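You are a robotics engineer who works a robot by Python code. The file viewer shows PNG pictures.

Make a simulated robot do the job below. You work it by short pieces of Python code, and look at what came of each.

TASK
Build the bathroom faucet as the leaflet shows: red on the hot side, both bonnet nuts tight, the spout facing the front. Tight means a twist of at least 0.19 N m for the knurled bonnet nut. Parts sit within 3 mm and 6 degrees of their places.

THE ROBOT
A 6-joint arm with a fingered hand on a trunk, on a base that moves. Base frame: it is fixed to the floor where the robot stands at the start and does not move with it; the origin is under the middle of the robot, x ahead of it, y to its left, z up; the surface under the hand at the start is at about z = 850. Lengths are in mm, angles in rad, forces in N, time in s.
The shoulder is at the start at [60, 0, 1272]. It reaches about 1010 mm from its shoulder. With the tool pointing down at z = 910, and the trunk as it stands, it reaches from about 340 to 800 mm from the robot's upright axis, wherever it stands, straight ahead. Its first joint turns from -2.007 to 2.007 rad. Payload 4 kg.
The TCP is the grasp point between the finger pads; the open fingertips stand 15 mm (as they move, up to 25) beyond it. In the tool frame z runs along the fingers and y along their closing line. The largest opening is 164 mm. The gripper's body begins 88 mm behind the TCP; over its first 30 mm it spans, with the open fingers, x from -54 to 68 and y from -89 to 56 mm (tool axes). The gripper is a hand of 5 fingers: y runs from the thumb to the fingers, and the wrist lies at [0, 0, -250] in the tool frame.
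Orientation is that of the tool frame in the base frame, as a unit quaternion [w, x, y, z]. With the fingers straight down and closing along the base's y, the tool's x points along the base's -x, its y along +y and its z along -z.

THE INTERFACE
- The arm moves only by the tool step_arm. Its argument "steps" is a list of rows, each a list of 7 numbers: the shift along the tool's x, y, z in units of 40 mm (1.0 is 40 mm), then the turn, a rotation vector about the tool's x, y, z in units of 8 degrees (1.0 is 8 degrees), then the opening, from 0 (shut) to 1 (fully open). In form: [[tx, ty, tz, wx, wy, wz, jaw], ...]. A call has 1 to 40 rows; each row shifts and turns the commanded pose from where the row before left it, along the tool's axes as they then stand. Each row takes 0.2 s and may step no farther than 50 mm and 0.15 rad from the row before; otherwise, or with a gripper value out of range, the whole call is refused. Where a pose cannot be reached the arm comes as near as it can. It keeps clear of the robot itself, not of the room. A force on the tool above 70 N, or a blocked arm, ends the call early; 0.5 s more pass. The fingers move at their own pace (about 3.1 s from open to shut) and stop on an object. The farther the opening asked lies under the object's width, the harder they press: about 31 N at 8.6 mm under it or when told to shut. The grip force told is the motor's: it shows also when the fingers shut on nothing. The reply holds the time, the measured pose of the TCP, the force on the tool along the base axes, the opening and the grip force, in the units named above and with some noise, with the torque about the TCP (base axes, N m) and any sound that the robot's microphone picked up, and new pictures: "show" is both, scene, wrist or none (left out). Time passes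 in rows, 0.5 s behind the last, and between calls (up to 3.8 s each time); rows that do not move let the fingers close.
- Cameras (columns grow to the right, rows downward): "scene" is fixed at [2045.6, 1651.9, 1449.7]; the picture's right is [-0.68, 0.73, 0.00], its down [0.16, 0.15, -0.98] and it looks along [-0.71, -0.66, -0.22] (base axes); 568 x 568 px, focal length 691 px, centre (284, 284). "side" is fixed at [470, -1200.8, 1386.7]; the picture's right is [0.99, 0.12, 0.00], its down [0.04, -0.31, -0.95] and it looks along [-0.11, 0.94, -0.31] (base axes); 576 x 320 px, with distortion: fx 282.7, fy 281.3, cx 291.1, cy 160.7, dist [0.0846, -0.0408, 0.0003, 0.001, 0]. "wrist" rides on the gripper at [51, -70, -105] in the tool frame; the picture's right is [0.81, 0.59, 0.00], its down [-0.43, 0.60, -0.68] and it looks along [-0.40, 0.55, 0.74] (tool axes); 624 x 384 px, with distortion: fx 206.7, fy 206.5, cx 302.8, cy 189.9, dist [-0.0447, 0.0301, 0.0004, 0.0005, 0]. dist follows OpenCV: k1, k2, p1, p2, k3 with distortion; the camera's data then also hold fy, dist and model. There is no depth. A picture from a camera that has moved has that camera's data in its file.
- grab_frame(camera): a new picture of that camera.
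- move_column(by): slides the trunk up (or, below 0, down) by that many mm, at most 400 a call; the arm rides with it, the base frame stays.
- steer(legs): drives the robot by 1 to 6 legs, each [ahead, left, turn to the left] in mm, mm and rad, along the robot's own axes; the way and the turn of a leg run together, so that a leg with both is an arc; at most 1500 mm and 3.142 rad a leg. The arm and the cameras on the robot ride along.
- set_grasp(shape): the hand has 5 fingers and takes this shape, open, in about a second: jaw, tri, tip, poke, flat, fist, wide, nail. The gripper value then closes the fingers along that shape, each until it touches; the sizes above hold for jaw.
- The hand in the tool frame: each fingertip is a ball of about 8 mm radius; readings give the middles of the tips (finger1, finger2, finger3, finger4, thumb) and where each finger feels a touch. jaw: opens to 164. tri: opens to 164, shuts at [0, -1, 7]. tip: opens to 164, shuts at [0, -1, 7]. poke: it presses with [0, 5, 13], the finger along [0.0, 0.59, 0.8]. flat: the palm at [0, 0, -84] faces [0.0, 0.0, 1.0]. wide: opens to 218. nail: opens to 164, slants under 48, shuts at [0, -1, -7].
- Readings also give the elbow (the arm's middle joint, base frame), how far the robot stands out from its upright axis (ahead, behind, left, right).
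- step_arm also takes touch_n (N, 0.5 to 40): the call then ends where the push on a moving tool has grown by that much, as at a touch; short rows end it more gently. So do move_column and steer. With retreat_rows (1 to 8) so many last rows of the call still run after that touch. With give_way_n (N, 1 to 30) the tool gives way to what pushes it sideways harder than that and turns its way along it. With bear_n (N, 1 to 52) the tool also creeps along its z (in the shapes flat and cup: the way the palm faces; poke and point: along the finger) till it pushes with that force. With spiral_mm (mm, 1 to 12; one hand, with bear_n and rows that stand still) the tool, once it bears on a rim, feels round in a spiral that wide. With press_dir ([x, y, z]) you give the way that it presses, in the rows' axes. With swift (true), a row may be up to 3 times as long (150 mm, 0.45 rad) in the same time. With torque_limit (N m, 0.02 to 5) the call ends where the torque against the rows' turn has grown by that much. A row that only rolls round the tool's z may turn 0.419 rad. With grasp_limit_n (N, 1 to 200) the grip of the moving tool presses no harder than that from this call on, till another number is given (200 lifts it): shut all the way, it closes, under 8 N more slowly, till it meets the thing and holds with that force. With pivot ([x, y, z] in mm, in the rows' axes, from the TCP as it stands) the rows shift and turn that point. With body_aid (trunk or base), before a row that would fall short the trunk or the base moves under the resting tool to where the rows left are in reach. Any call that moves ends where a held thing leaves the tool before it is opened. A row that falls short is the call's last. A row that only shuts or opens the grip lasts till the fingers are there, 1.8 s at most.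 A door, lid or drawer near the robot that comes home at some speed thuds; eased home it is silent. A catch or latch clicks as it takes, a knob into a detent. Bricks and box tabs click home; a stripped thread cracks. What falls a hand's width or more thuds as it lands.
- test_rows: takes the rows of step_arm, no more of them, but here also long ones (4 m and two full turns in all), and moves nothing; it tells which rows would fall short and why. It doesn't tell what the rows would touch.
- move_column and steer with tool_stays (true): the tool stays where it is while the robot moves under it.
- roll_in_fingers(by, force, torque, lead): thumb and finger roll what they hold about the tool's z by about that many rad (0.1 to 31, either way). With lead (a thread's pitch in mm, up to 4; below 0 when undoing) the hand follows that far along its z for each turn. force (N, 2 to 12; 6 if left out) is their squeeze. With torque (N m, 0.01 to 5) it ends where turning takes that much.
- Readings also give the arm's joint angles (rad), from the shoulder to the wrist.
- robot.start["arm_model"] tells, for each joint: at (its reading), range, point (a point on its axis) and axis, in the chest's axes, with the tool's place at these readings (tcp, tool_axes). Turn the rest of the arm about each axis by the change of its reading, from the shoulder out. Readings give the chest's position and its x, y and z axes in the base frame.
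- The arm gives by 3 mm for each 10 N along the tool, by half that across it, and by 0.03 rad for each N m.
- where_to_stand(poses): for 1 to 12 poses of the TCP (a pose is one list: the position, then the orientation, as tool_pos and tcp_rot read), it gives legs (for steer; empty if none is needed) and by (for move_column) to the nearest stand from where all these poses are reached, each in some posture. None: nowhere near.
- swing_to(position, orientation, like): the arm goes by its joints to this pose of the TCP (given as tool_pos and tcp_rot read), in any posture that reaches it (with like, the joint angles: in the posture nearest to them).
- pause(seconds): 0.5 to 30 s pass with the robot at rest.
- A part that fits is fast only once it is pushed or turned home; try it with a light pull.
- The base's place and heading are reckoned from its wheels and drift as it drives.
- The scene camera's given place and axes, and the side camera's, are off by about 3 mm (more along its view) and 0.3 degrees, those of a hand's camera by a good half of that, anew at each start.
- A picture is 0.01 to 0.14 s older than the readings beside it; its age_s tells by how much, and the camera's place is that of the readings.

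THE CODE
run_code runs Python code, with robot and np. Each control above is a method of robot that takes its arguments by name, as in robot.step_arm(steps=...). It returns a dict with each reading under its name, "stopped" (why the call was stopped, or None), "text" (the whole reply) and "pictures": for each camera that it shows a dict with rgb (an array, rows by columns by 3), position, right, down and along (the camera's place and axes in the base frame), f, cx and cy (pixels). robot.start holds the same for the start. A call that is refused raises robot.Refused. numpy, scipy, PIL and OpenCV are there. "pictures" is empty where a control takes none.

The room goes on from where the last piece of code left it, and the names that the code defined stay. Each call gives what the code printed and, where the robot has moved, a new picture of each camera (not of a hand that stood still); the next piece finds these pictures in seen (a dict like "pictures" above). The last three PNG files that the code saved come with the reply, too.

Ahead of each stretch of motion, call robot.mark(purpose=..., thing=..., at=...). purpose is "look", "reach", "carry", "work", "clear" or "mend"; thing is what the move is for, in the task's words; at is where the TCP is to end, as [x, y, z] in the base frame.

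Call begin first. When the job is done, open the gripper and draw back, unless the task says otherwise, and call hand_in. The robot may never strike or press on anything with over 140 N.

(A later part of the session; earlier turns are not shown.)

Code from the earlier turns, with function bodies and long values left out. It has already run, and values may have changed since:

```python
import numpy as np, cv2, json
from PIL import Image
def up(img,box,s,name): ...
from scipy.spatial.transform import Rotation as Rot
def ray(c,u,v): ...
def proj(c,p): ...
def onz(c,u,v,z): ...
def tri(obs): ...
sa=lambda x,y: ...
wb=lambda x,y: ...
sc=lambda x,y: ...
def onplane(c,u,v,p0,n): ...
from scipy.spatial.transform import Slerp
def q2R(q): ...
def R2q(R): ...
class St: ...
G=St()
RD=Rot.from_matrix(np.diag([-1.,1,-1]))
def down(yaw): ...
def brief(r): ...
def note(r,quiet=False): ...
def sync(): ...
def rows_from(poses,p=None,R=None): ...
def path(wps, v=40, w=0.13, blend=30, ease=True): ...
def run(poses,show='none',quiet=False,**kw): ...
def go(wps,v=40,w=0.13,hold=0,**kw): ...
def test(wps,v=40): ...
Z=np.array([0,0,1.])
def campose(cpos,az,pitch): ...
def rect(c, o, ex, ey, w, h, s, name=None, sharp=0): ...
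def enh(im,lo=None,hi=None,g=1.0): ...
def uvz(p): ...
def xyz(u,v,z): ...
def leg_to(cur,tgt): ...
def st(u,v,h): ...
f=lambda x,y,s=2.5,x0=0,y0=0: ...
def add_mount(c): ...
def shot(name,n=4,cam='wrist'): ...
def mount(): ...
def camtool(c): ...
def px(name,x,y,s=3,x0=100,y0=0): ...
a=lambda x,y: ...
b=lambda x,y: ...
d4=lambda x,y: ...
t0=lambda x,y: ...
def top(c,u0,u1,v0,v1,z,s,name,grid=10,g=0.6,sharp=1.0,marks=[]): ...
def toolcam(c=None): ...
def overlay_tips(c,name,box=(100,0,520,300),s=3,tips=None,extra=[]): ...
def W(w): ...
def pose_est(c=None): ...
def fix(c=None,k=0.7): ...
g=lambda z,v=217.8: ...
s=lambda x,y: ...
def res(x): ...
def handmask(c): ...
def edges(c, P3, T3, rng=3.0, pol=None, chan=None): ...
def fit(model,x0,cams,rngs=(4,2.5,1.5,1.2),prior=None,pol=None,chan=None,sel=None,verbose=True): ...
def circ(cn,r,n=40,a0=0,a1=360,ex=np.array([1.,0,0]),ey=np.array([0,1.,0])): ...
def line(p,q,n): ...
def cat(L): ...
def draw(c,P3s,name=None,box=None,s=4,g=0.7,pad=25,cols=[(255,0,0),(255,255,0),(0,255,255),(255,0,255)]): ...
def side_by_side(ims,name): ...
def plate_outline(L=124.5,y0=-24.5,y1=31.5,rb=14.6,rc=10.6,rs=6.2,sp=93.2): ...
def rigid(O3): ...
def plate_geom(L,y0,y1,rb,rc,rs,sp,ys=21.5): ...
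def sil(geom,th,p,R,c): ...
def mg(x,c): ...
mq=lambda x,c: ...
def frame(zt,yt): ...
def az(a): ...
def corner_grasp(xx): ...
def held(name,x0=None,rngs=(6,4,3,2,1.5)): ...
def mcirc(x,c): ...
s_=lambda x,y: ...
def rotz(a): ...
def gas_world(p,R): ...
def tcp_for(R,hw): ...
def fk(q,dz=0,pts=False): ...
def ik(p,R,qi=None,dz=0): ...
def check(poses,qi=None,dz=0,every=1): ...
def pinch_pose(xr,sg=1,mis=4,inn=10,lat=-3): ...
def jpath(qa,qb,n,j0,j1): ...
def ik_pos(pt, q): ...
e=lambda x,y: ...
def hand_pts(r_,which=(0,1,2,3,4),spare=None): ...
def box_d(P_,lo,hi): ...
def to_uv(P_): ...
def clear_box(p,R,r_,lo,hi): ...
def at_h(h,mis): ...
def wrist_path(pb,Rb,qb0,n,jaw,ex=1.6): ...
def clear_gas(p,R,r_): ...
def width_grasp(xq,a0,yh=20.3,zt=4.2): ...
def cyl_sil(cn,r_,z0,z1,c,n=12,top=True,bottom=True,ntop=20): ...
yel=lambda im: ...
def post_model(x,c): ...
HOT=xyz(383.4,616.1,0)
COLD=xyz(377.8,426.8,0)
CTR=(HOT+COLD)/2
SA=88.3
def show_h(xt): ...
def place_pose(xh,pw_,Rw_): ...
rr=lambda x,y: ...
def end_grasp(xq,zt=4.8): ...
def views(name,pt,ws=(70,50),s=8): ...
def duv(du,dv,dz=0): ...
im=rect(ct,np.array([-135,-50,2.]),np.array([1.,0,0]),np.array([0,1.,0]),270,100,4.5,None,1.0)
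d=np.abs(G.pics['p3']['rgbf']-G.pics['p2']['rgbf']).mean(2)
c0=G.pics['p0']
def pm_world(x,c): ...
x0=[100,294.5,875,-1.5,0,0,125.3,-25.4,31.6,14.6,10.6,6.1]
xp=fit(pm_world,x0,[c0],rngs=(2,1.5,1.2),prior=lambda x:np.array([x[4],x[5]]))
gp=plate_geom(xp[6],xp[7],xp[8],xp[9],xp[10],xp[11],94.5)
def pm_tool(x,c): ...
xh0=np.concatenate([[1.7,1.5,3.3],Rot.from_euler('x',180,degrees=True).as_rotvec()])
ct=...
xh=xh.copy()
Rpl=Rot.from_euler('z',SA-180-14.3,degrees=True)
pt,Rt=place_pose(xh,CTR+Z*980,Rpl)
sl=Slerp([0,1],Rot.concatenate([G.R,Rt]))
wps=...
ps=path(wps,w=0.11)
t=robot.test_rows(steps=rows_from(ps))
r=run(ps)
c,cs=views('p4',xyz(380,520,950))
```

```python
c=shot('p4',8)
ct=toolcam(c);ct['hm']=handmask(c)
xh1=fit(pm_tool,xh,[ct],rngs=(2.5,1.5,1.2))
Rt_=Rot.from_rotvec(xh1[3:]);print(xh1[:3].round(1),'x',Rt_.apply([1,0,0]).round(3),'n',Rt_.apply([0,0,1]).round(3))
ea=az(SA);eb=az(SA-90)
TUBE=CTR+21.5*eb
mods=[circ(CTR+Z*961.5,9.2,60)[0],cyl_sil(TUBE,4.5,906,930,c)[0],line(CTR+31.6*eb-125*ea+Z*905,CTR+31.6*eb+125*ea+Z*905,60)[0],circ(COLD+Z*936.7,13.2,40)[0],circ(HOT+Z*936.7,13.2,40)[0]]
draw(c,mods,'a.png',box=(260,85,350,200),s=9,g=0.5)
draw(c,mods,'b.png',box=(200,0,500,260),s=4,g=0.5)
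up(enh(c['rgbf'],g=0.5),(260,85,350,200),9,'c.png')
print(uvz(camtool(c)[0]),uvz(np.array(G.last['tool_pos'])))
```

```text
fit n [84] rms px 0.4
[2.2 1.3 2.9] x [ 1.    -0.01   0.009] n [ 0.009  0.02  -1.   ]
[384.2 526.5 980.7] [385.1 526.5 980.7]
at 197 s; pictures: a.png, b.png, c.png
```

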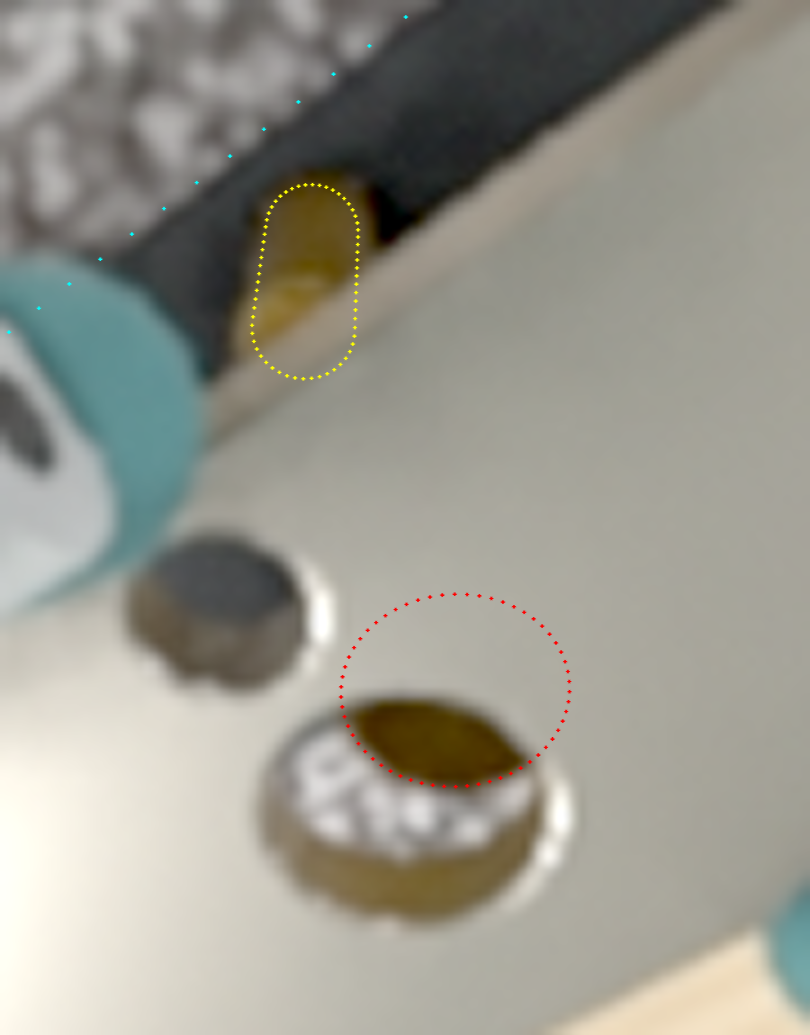

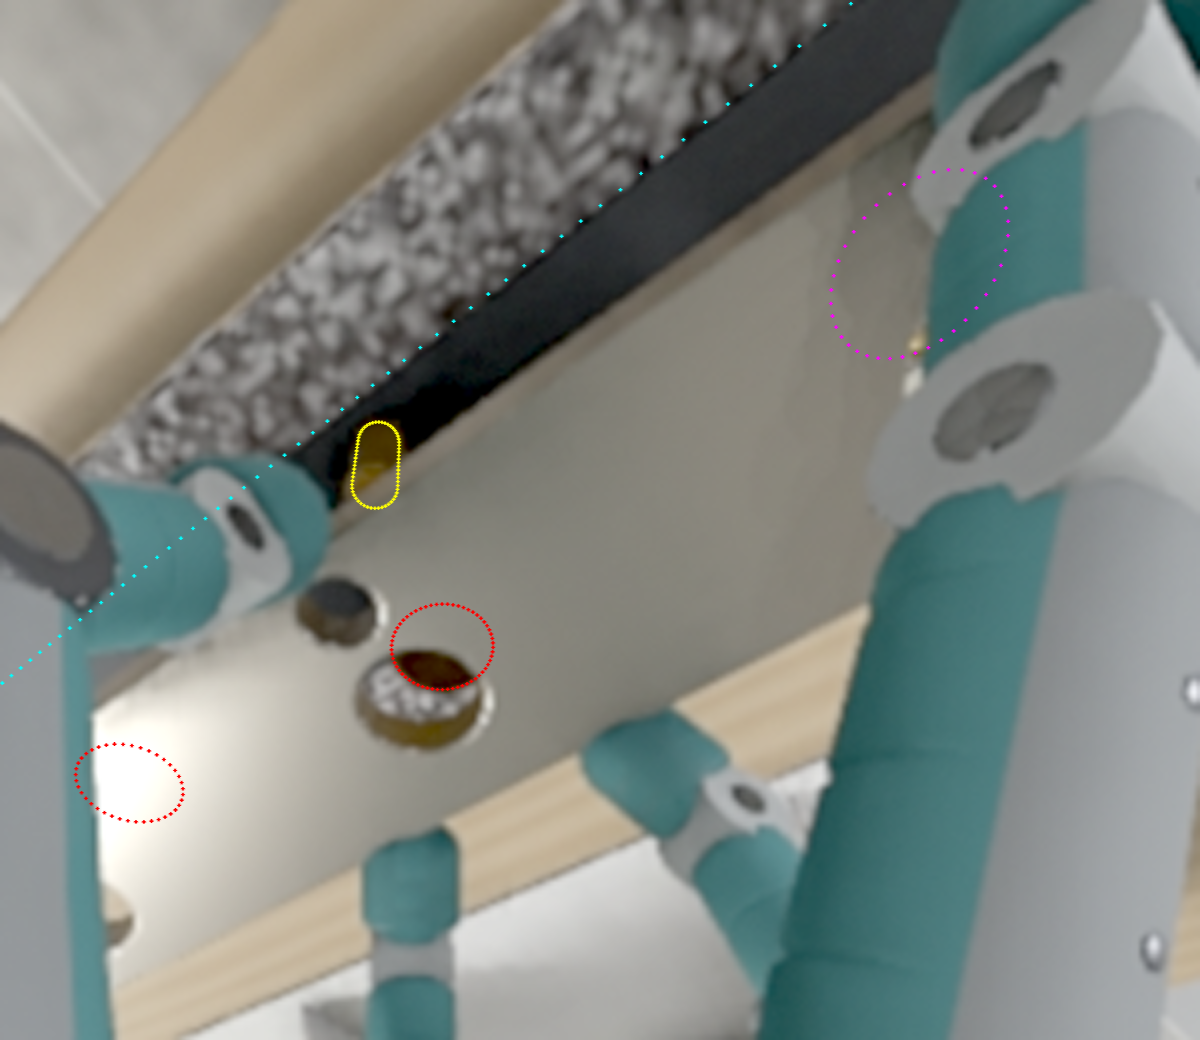

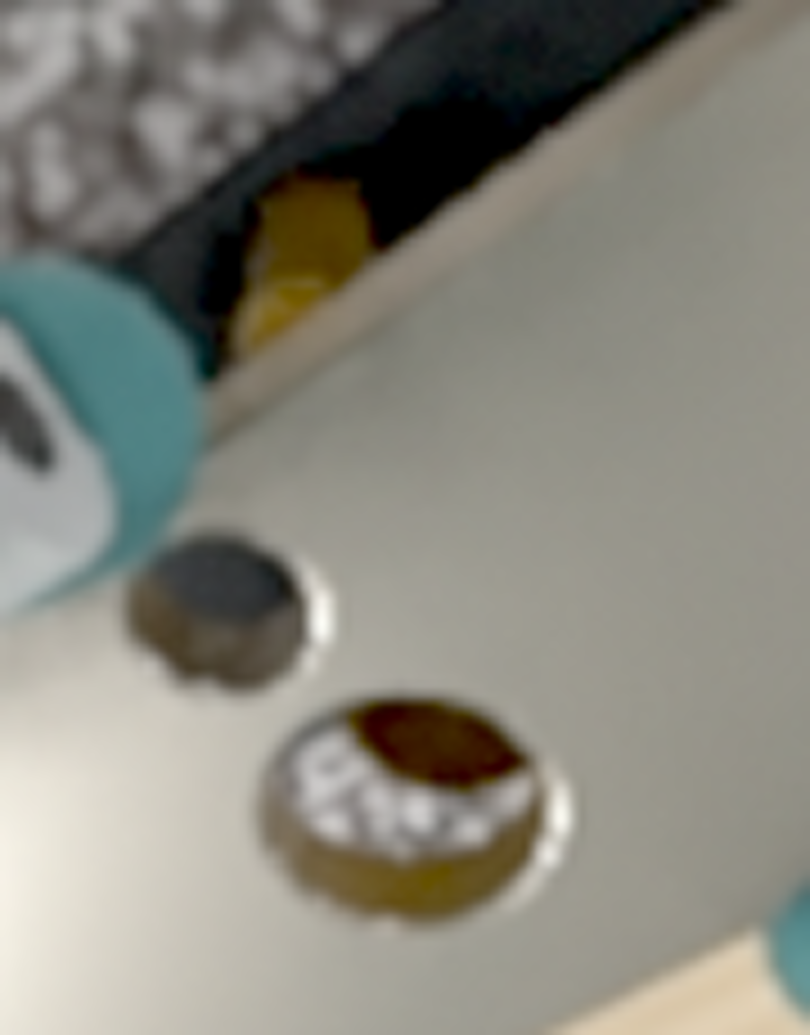

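```python
def meas_pose(c):
    p1,R1=camtool(c);p2=np.array(G.last['tool_pos'],float);R2=q2R(G.last['tcp_rot'])
    return p1,p2,R1,R2
def rebase(c,w=0.6):
    # take the measured pose as the commanded one (rows are relative)
    p1,p2,R1,R2=meas_pose(c);G.p=w*p1+(1-w)*p2;G.R=Rot.concatenate([R1,R2]).mean()
rebase(c,1.0)
xh=np.concatenate([[2.3,1.3,2.8],(Rot.from_rotvec([0,-0.009,-0.008])*Rot.from_euler('x',180,degrees=True)).as_rotvec()])
Rt_=Rot.from_rotvec(xh[3:]);print('x',Rt_.apply([1,0,0]).round(3),'n',Rt_.apply([0,0,1]).round(3))
pt,Rt=place_pose(xh,CTR+Z*975,Rpl)
print(uvz(pt),(Rt*RD.inv()).as_euler('ZYX',degrees=True),(G.R*RD.inv()).as_euler('ZYX',degrees=True))
robot.mark(purpose='carry',thing='deck plate',at=[float(x) for x in pt-Z*60])
r=go([(pt,Rt,0,2.5),(pt-Z*12,Rt,0,3),(pt-Z*26,Rt,0,5)],touch_n=4)
print(r['fingertips'],r['touch'])
c,cs=views('p5',xyz(380,520,950))
print(uvz(camtool(c)[0]),uvz(G.p))
```

```text
x [ 1.    -0.008  0.009] n [ 0.009 -0.    -1.   ]
[382.  523.7 977.8] [ 7.35416214e+01  5.15656515e-01 -2.06270668e-03] [73.45419874  0.96528536 -1.16352161]
{'t': 199.0, 'stopped': None, 'tool_pos': [961.8, 256.0, 951.7], 'wrist_force': [0.2, -0.4, -3.5], 'wrist_torque': [-0.03, 0.01, 0.04], 'grip_width': 61.7, 'finger_force': 31.2}
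   yaw/tilt [73.3  0.4 -0.6] joints [0.719, 0.522, 0.0, 1.957, 0.002, 0.672, -0.71]
    touch : [[97.7, -31.8, 6.3], [23.4, 26.4, 6.8], [-23.7, 26.7, 5.5], [-101.1, -30.7, 4.0], [0.1, -30.0, 6.5]]
    joints allow a turn about the tool's z of : [3.665, -2.269]
[[96.7, -31.0, 1.1], [24.1, 30.6, 6.2], [-23.6, 31.5, 5.8], [-100.8, -33.6, -1.5], [-0.2, -34.2, 6.4]] [[97.7, -31.8, 6.3], [23.4, 26.4, 6.8], [-23.7, 26.7, 5.5], [-101.1, -30.7, 4.0], [0.1, -30.0, 6.5]]
[382.5 522.  951.4] [382.  523.7 951.8]
at 199 s; pictures: scene, wrist, side, a.png, b.png
```

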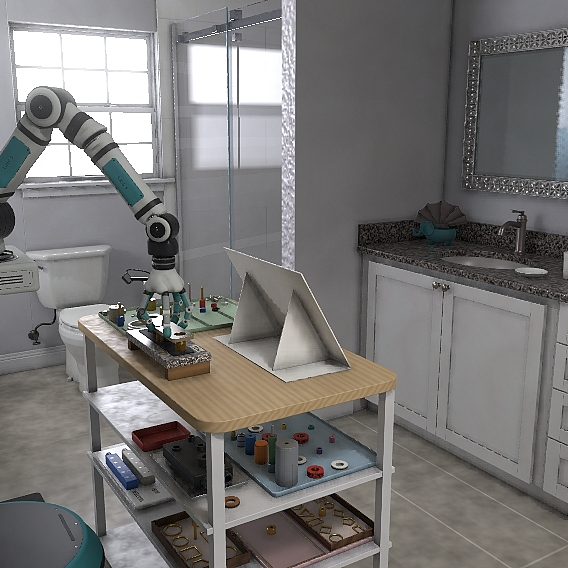

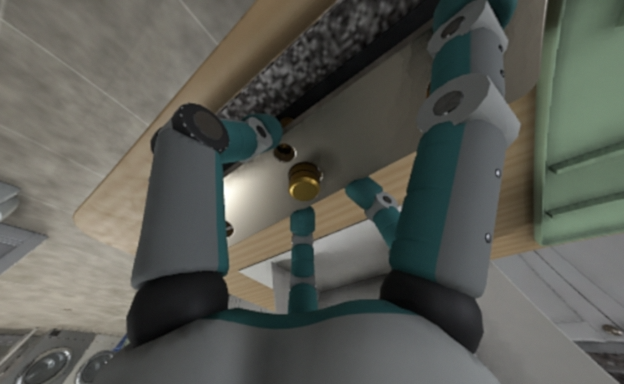

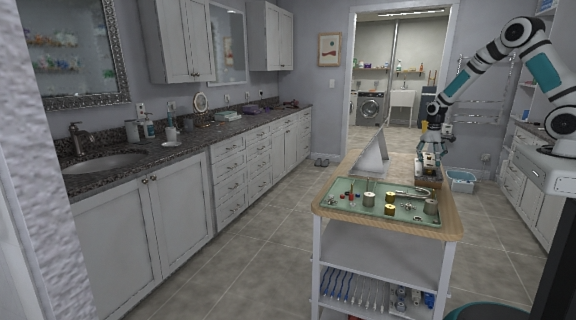

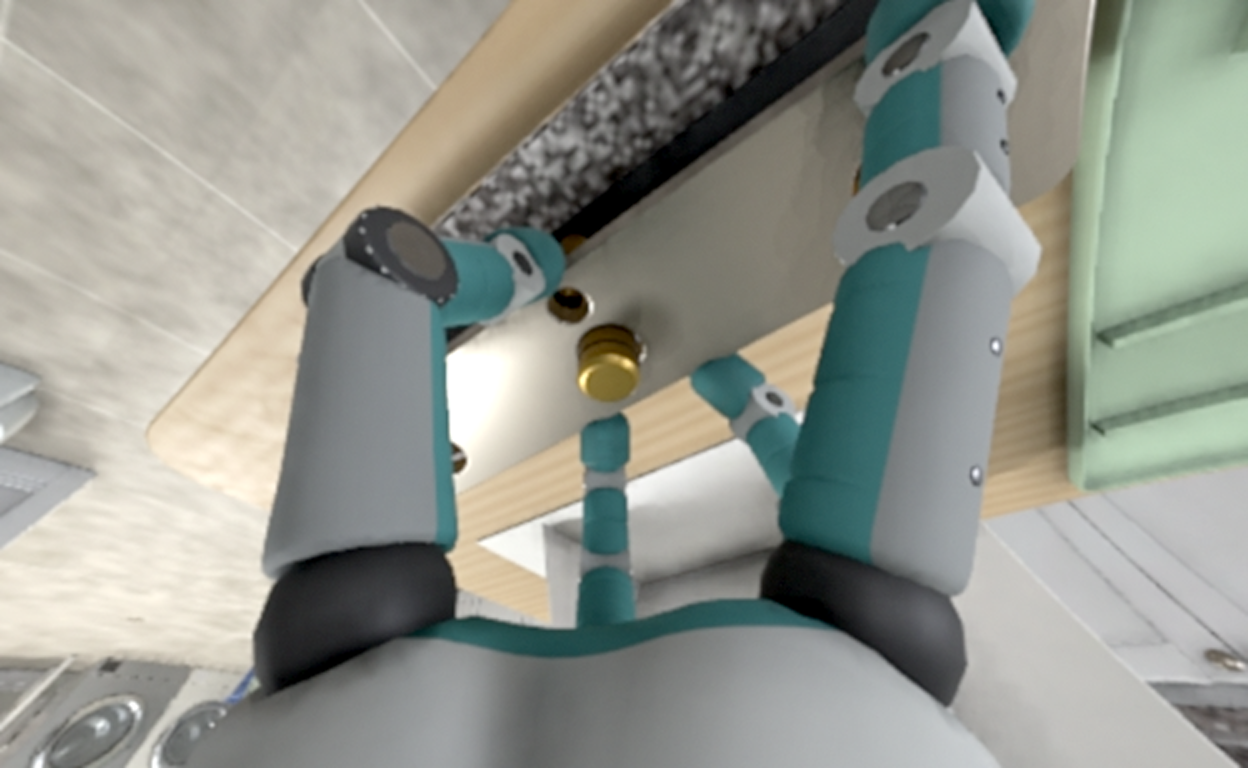

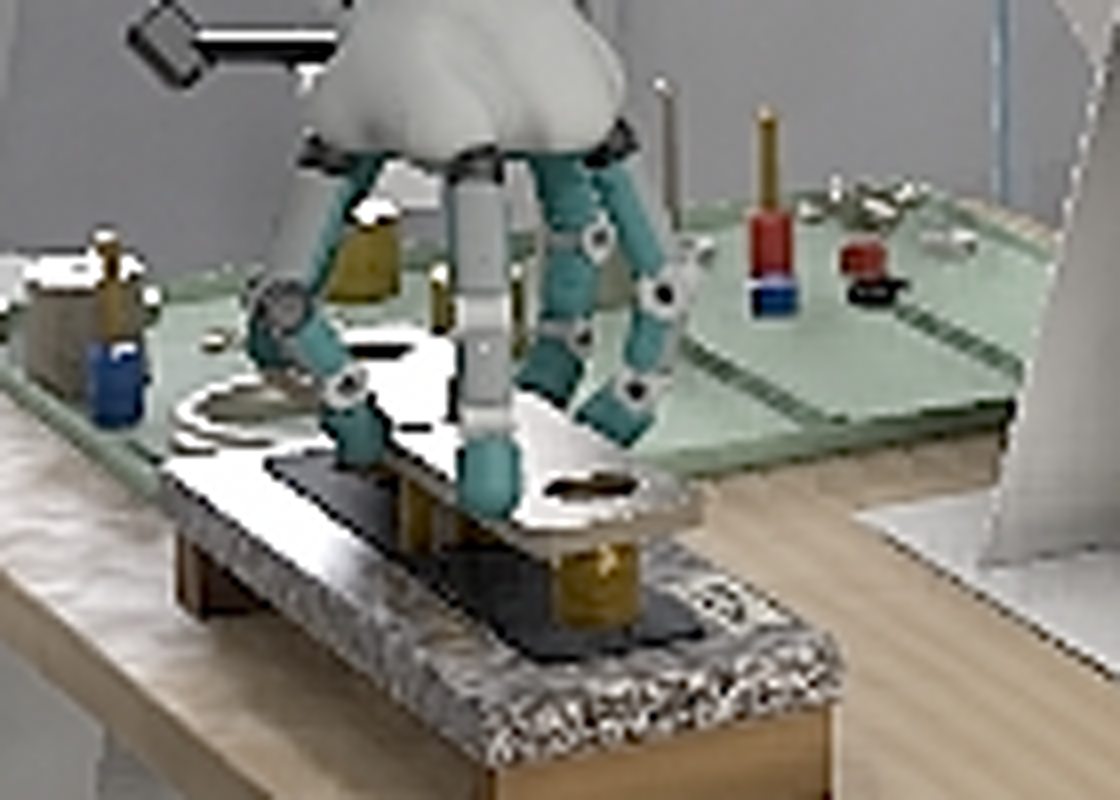

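```python
p0=G.p.copy();p1=p0+duv(0,1.2,0)
robot.mark(purpose='carry',thing='deck plate',at=[float(x) for x in p1-Z*35])
r=go([(p1-Z*2,G.R,0,1.5),(p1-Z*8,G.R,0,3),(p1-Z*29,G.R,0,5),(p1-Z*36,G.R,0,2.5)],touch_n=4)
print(r['fingertips'],r['touch'])
c,cs=views('p6',xyz(380,520,950))
print(uvz(camtool(c)[0]),uvz(G.p))
```

```text
{'t': 201.0, 'stopped': "stopped in row 8: the force on the tool changed by as much as was asked; the commanded pose now lies on the row's line, as far along as the tool got", 'tool_pos': [961.1, 258.8, 939.0], 'wrist_force': [-3.5, -1.0, 4.8], 'wrist_torque': [0.07, 0.09, 0.03], 'grip_width': 55.4, 'finger_force': 31.0}
   yaw/tilt [73.3  0.1 -0.1] joints [0.723, 0.55, 0.0, 1.953, 0.003, 0.639, -0.716]
    touch : [[90.4, -29.4, 12.4], [16.4, 22.6, 12.4], [-15.5, 24.4, 11.5], [-95.1, -30.6, 9.7], [2.3, -28.2, 11.7]]
    joints allow a turn about the tool's z of : [3.665, -2.269]
    stopped in row 8 : the force on the tool changed by as much as was asked; the commanded pose now lies on the row's line, as far along as the tool got
[[89.5, -30.4, 3.1], [15.2, 28.0, 4.5], [-13.4, 28.6, 3.1], [-95.0, -31.5, 2.0], [0.7, -25.5, 3.5]] [[90.4, -29.4, 12.4], [16.4, 22.6, 12.4], [-15.5, 24.4, 11.5], [-95.1, -30.6, 9.7], [2.3, -28.2, 11.7]]
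[379.9 524.1 938.8] [380.5 524.  939. ]
at 206 s; pictures: scene, wrist, side, a.png, b.png
```

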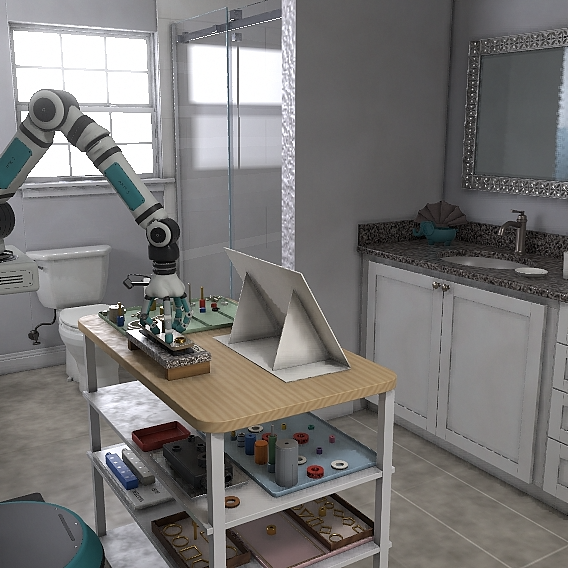

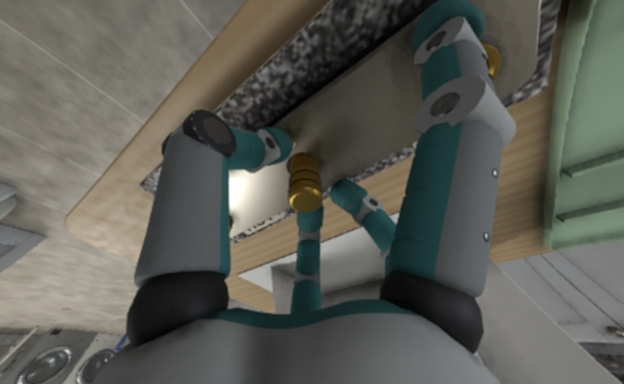

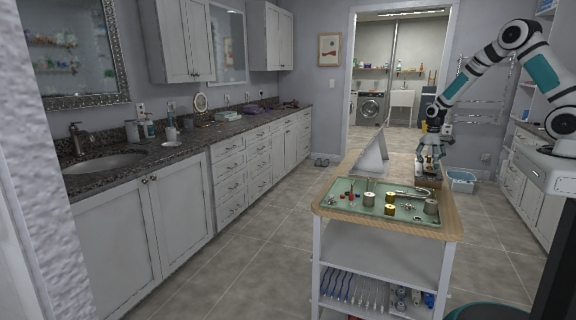

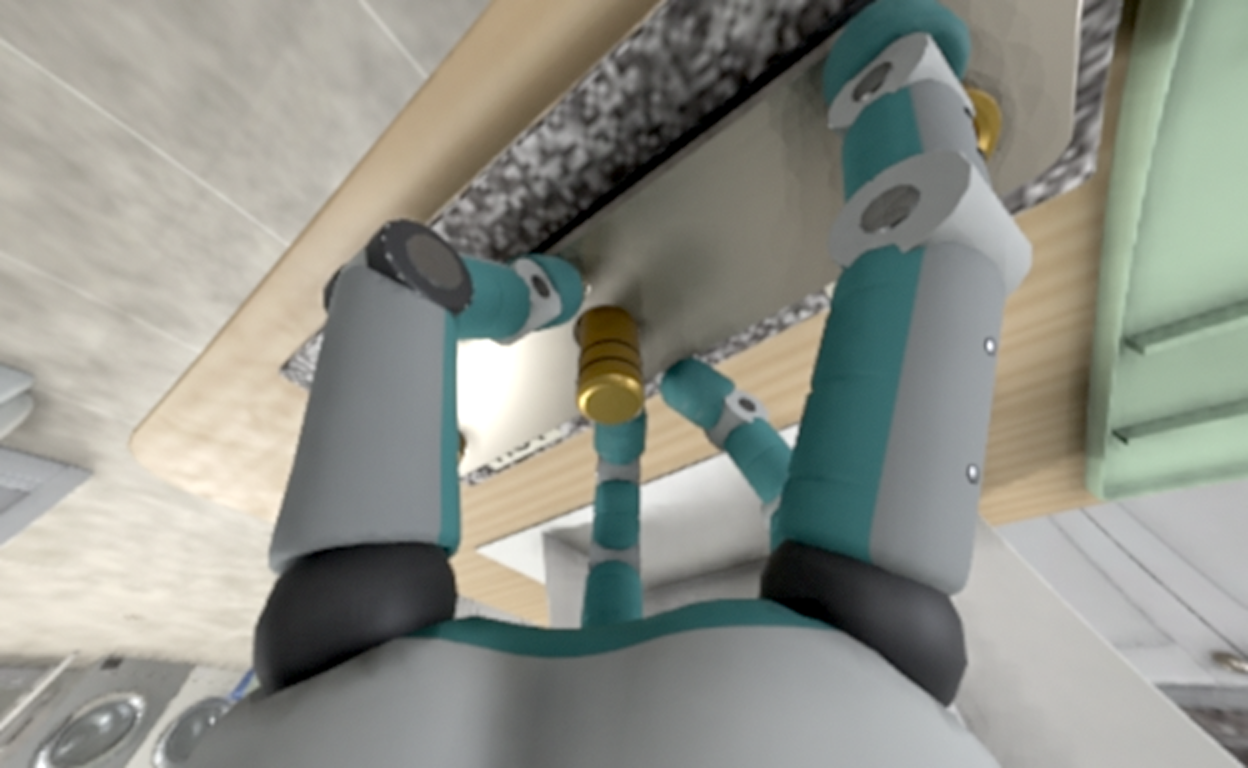

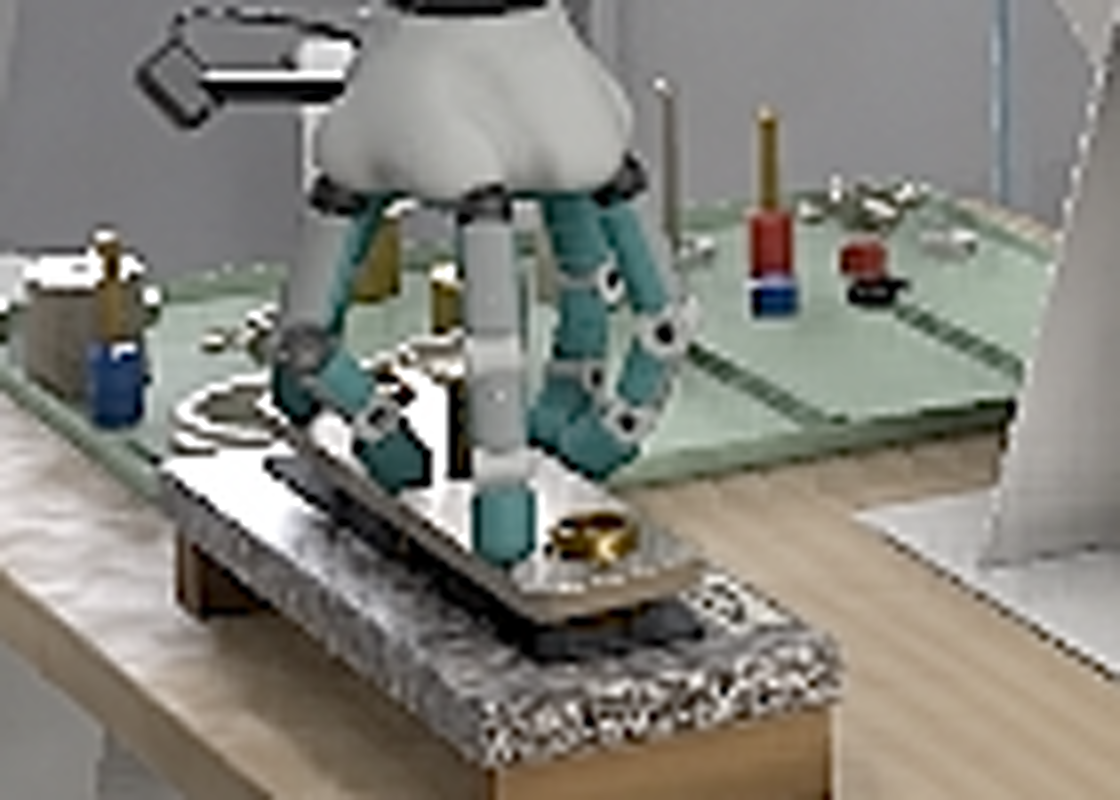

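```python
p0=G.p.copy()
robot.mark(purpose='clear',thing='deck plate',at=[float(x) for x in p0+Z*4])
r=run([(p0+Z*2,G.R,W(66)),(p0+Z*4,G.R,W(66)),(p0+Z*4,G.R,W(66))])
print(r['fingertips'],r.get('touch'))
c,cs=views('p7',xyz(380,520,950))
print(uvz(camtool(c)[0]),uvz(G.p))
```

```text
{'t': 208.0, 'stopped': None, 'tool_pos': [961.2, 258.0, 939.6], 'wrist_force': [0.8, 0.8, -0.1], 'wrist_torque': [-0.02, -0.04, 0.0], 'grip_width': 66.1, 'finger_force': 0.0}
   yaw/tilt [73.4  0.5 -0.2] joints [0.721, 0.546, 0.0, 1.953, 0.002, 0.649, -0.714]
    joints allow a turn about the tool's z of : [3.665, -2.269]
[[112.7, -36.9, -10.4], [23.6, 33.0, 6.4], [-23.7, 33.2, 5.9], [-112.6, -36.5, -11.0], [-0.6, -42.3, 6.8]] None
[381.5 522.2 940.2] [380.5 524.  943. ]
at 208 s; pictures: scene, wrist, side, a.png, b.png
```

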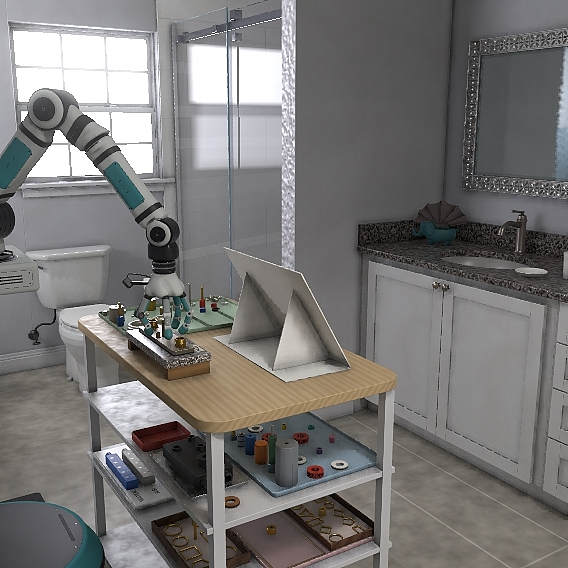

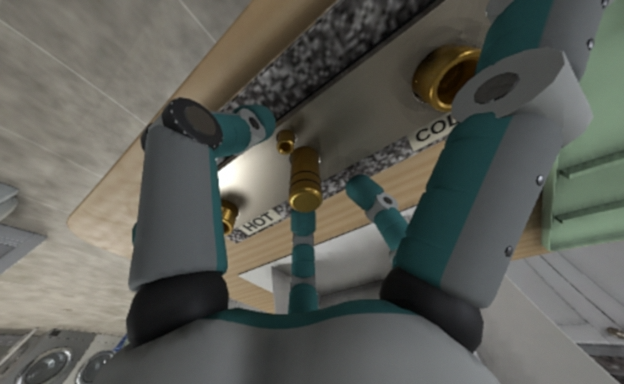

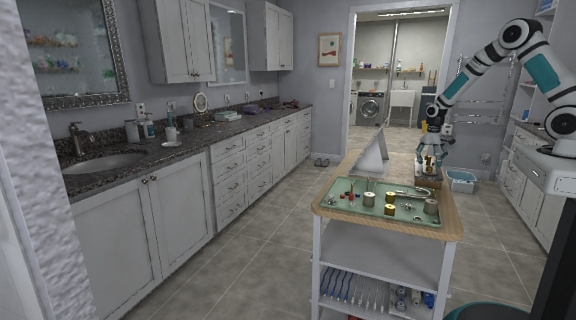

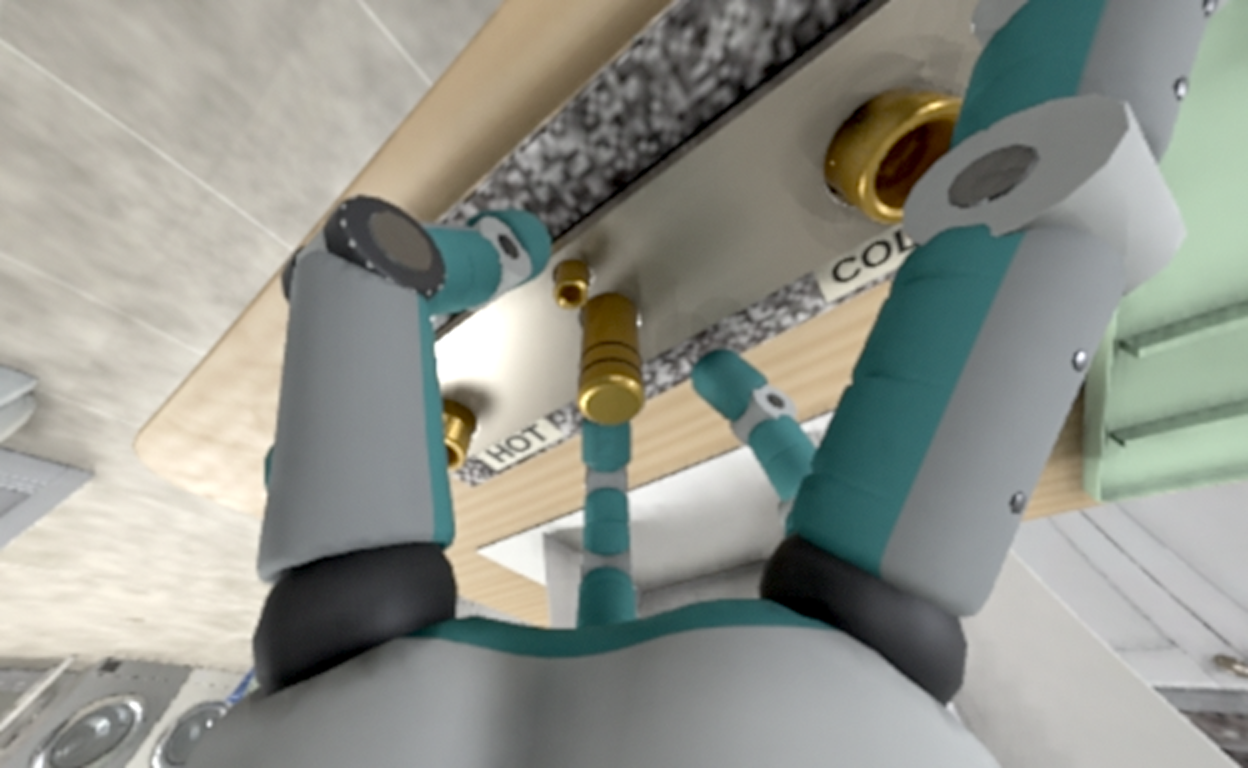

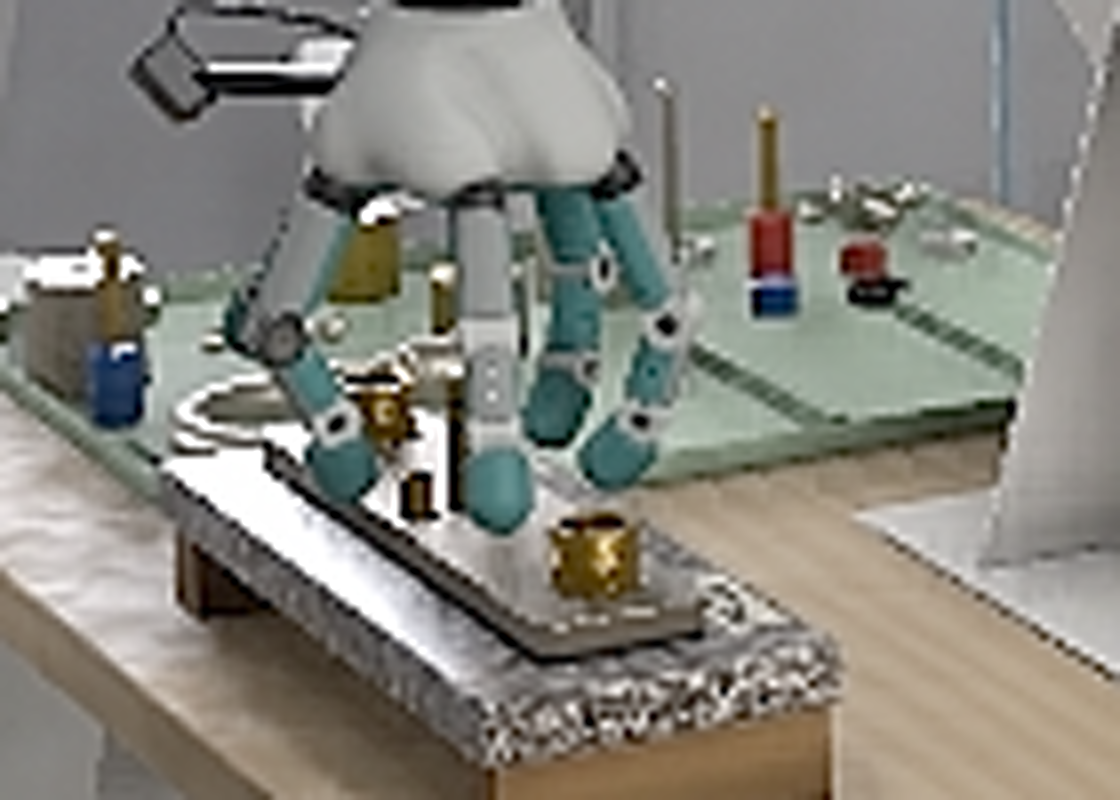

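```python
rebase(c)
p0=G.p.copy()
Rc=down(134)
robot.mark(purpose='reach',thing='blue cartridge',at=[float(x) for x in xyz(376.7,157.4,927)])
r=go([(p0+Z*42,G.R,W(60),20),(xyz(380,470,1003),down(85),W(50),35),(xyz(378,230,1000),down(128),W(30),40),(xyz(376.7,157.4,968),Rc,W(30),28)],grasp_limit_n=200)
c=shot('c0',4)
up(enh(c['rgbf'],g=0.7),(0,0,624,384),2,'a.png')
q=proj(c,xyz(376.7,157.4,890));print(q)
up(enh(c['rgbf'],g=0.6),(int(q[0]-50),int(q[1]-50),int(q[0]+50),int(q[1]+60)),9,'b.png')
print(uvz(camtool(c)[0]),uvz(G.p))
```

```text
{'t': 211.5, 'stopped': None, 'tool_pos': [864.6, -95.5, 967.8], 'wrist_force': [-0.6, -0.3, -0.4], 'wrist_torque': [-0.04, 0.01, 0.02], 'grip_width': 28.6, 'finger_force': 0.0}
   yaw/tilt [ 1.338e+02 -2.000e-01 -1.000e-01] joints [-0.119, 0.237, 0.0, 2.361, 0.0, 0.541, -0.929]
    joints allow a turn about the tool's z of : [3.84, -2.094]
[300.33320505 123.6215924 ]
[375.9 155.6 968.6] [376.7 157.4 968. ]
at 211 s; pictures: scene, wrist, side, a.png, b.png
```

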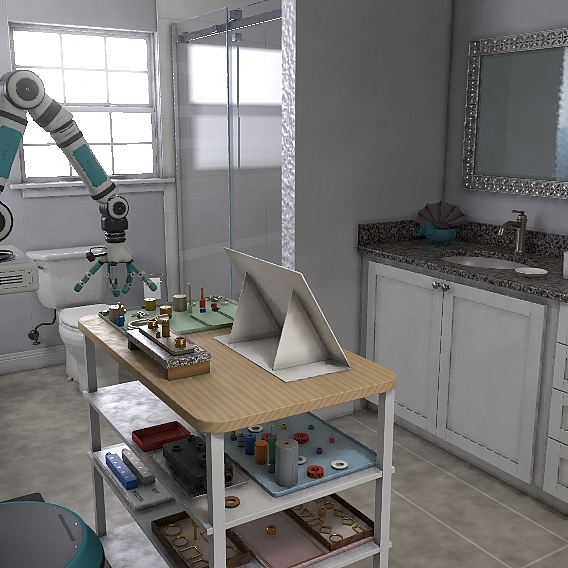

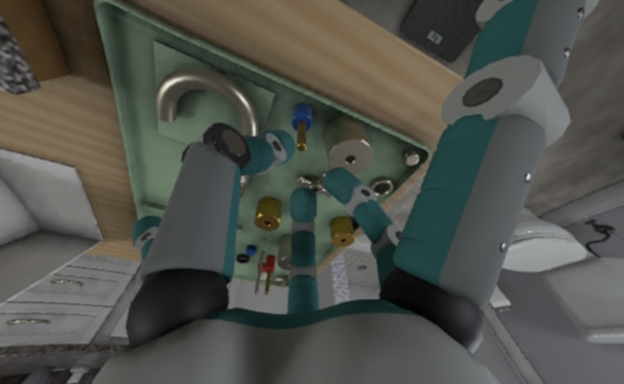

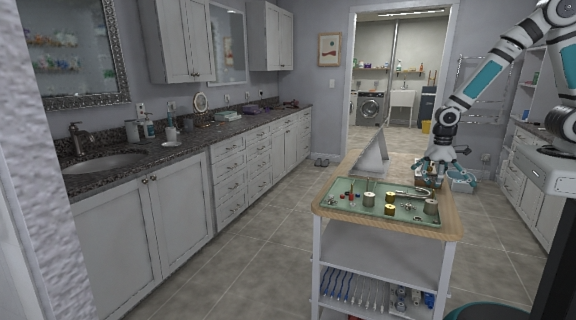

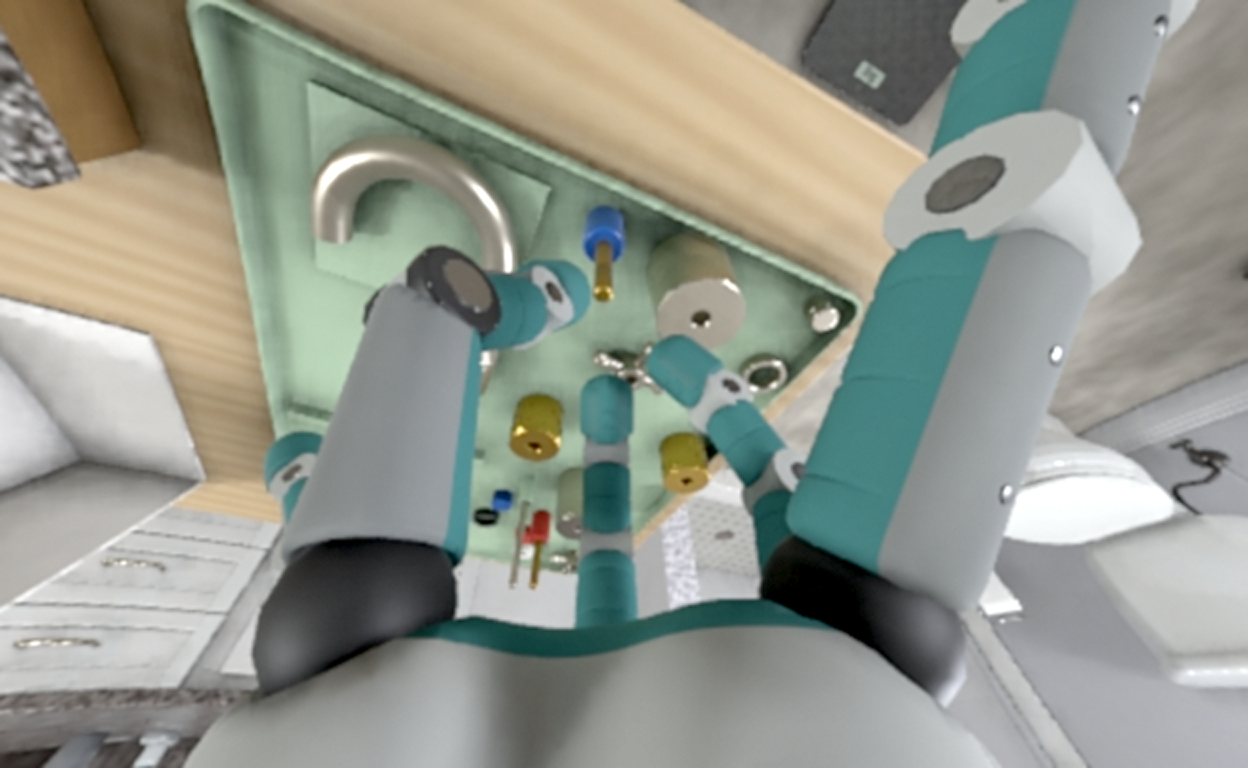

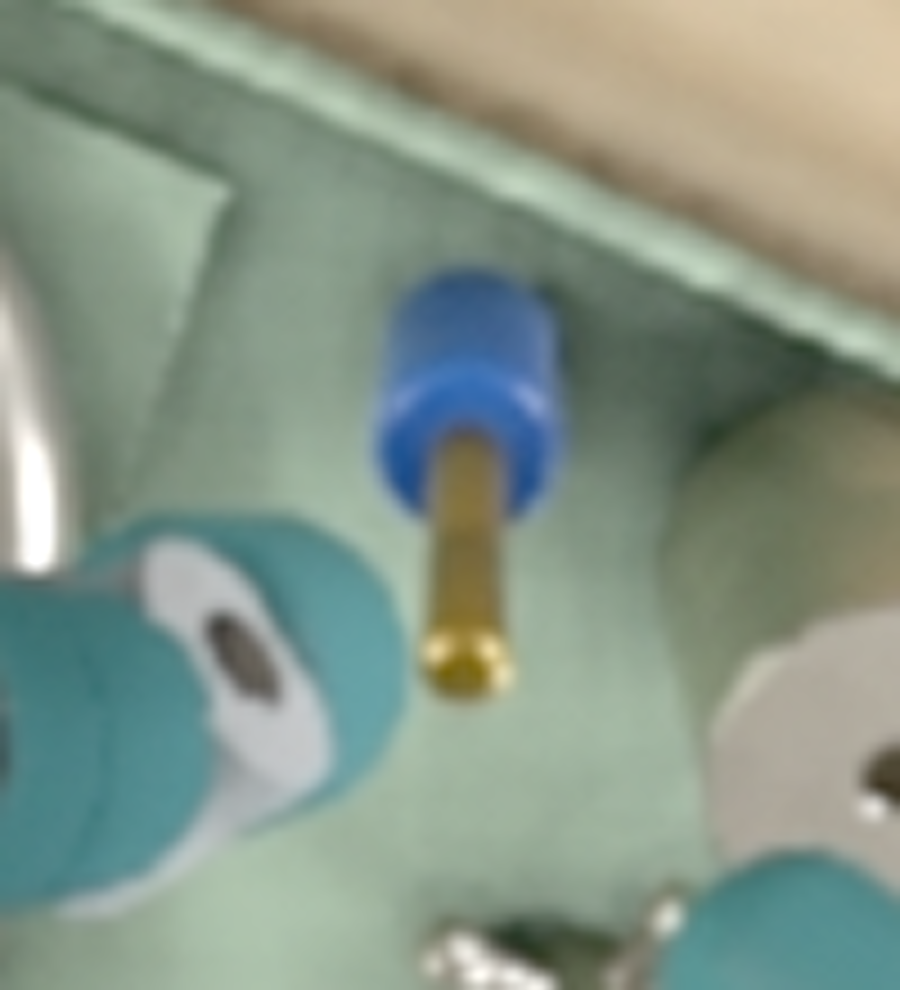

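```python
def cart_model(x,c):
    cn=xyz(x[0],x[1],0)
    A=cyl_sil(cn,x[2],x[6],x[3],c,n=10,ntop=16)
    d=c['position'][:2]-cn[:2]
    B=cyl_sil(cn,x[4],x[3]+10,x[5],c,n=14,bottom=False,ntop=10)
    # drop body-top points hidden by the stem
    keep=np.ones(len(A[0]),bool);keep[20+5:20+11]=False
    return cat([(A[0][keep],A[1][keep]),B])
x0=[376.7,159,9,886,3.3,930,853]
xc=fit(cart_model,x0,[c],rngs=(3,2,1.5,1.2),prior=lambda x:np.array([(x[6]-853)*3]))
print(xc.round(2))
draw(c,[cart_model(xc,c)[0]],'a.png',s=9,pad=15)
cs=shot('c0s',8,'scene');cd=shot('c0d',8,'side')
im1=draw(cs,[cart_model(xc,cs)[0]],None,s=16,pad=8);im2=draw(cd,[cart_model(xc,cd)[0]],None,s=20,pad=8)
side_by_side([im1,im2],'b.png')
```

```text
fit n [75] rms px 0.36
[373.72 154.96  10.11 877.81   3.6  917.29 853.  ]
at 211 s; pictures: a.png, b.png
```

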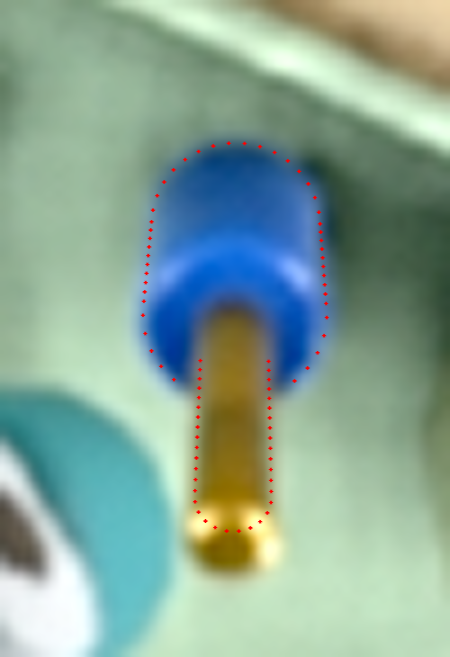

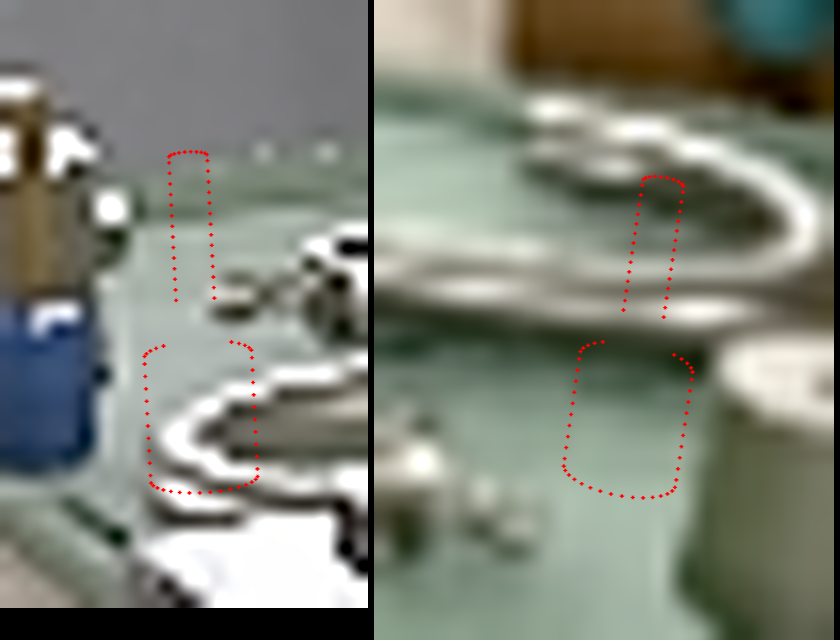

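```python
x0=[373.7,155,10,878.5,3.6,923,853]
xc=fit(cart_model,x0,[c],rngs=(1.5,1.2),prior=lambda x:np.array([(x[6]-853)*3]));print(xc.round(2))
rebase(c)
tgt=xyz(xc[0],xc[1],917)
robot.mark(purpose='reach',thing='blue cartridge',at=[float(x) for x in tgt])
r=go([(tgt+Z*28,Rc,W(26),14),(tgt,Rc,W(22),12)])
c1=shot('c1',4)
xc2=fit(cart_model,xc,[c,c1],rngs=(2.5,1.5,1.2));print(xc2.round(2))
side_by_side([draw(k,[cart_model(xc2,k)[0]],None,s=8,pad=15) for k in (c,c1)],'a.png')
print(uvz(camtool(c1)[0]),uvz(G.p))
```

```text
fit n [73] rms px 0.35
[373.78 154.99  10.08 877.72   3.63 925.09 853.  ]
{'t': 213.2, 'stopped': None, 'tool_pos': [863.9, -94.2, 917.3], 'wrist_force': [0.4, 0.4, 0.4], 'wrist_torque': [0.0, 0.04, 0.0], 'grip_width': 22.9, 'finger_force': 0.1}
   yaw/tilt [ 1.338e+02 -2.000e-01  1.000e-01] joints [-0.117, 0.382, 0.0, 2.347, 0.002, 0.41, -0.93]
    joints allow a turn about the tool's z of : [3.84, -2.094]
fit n [59, 45] rms px 0.39
[373.63 155.61   9.4  878.74   2.81 926.6  851.57]
[373.7 157.2 918.8] [373.8 155.  917. ]
at 213 s; pictures: scene, wrist, side, a.png
```

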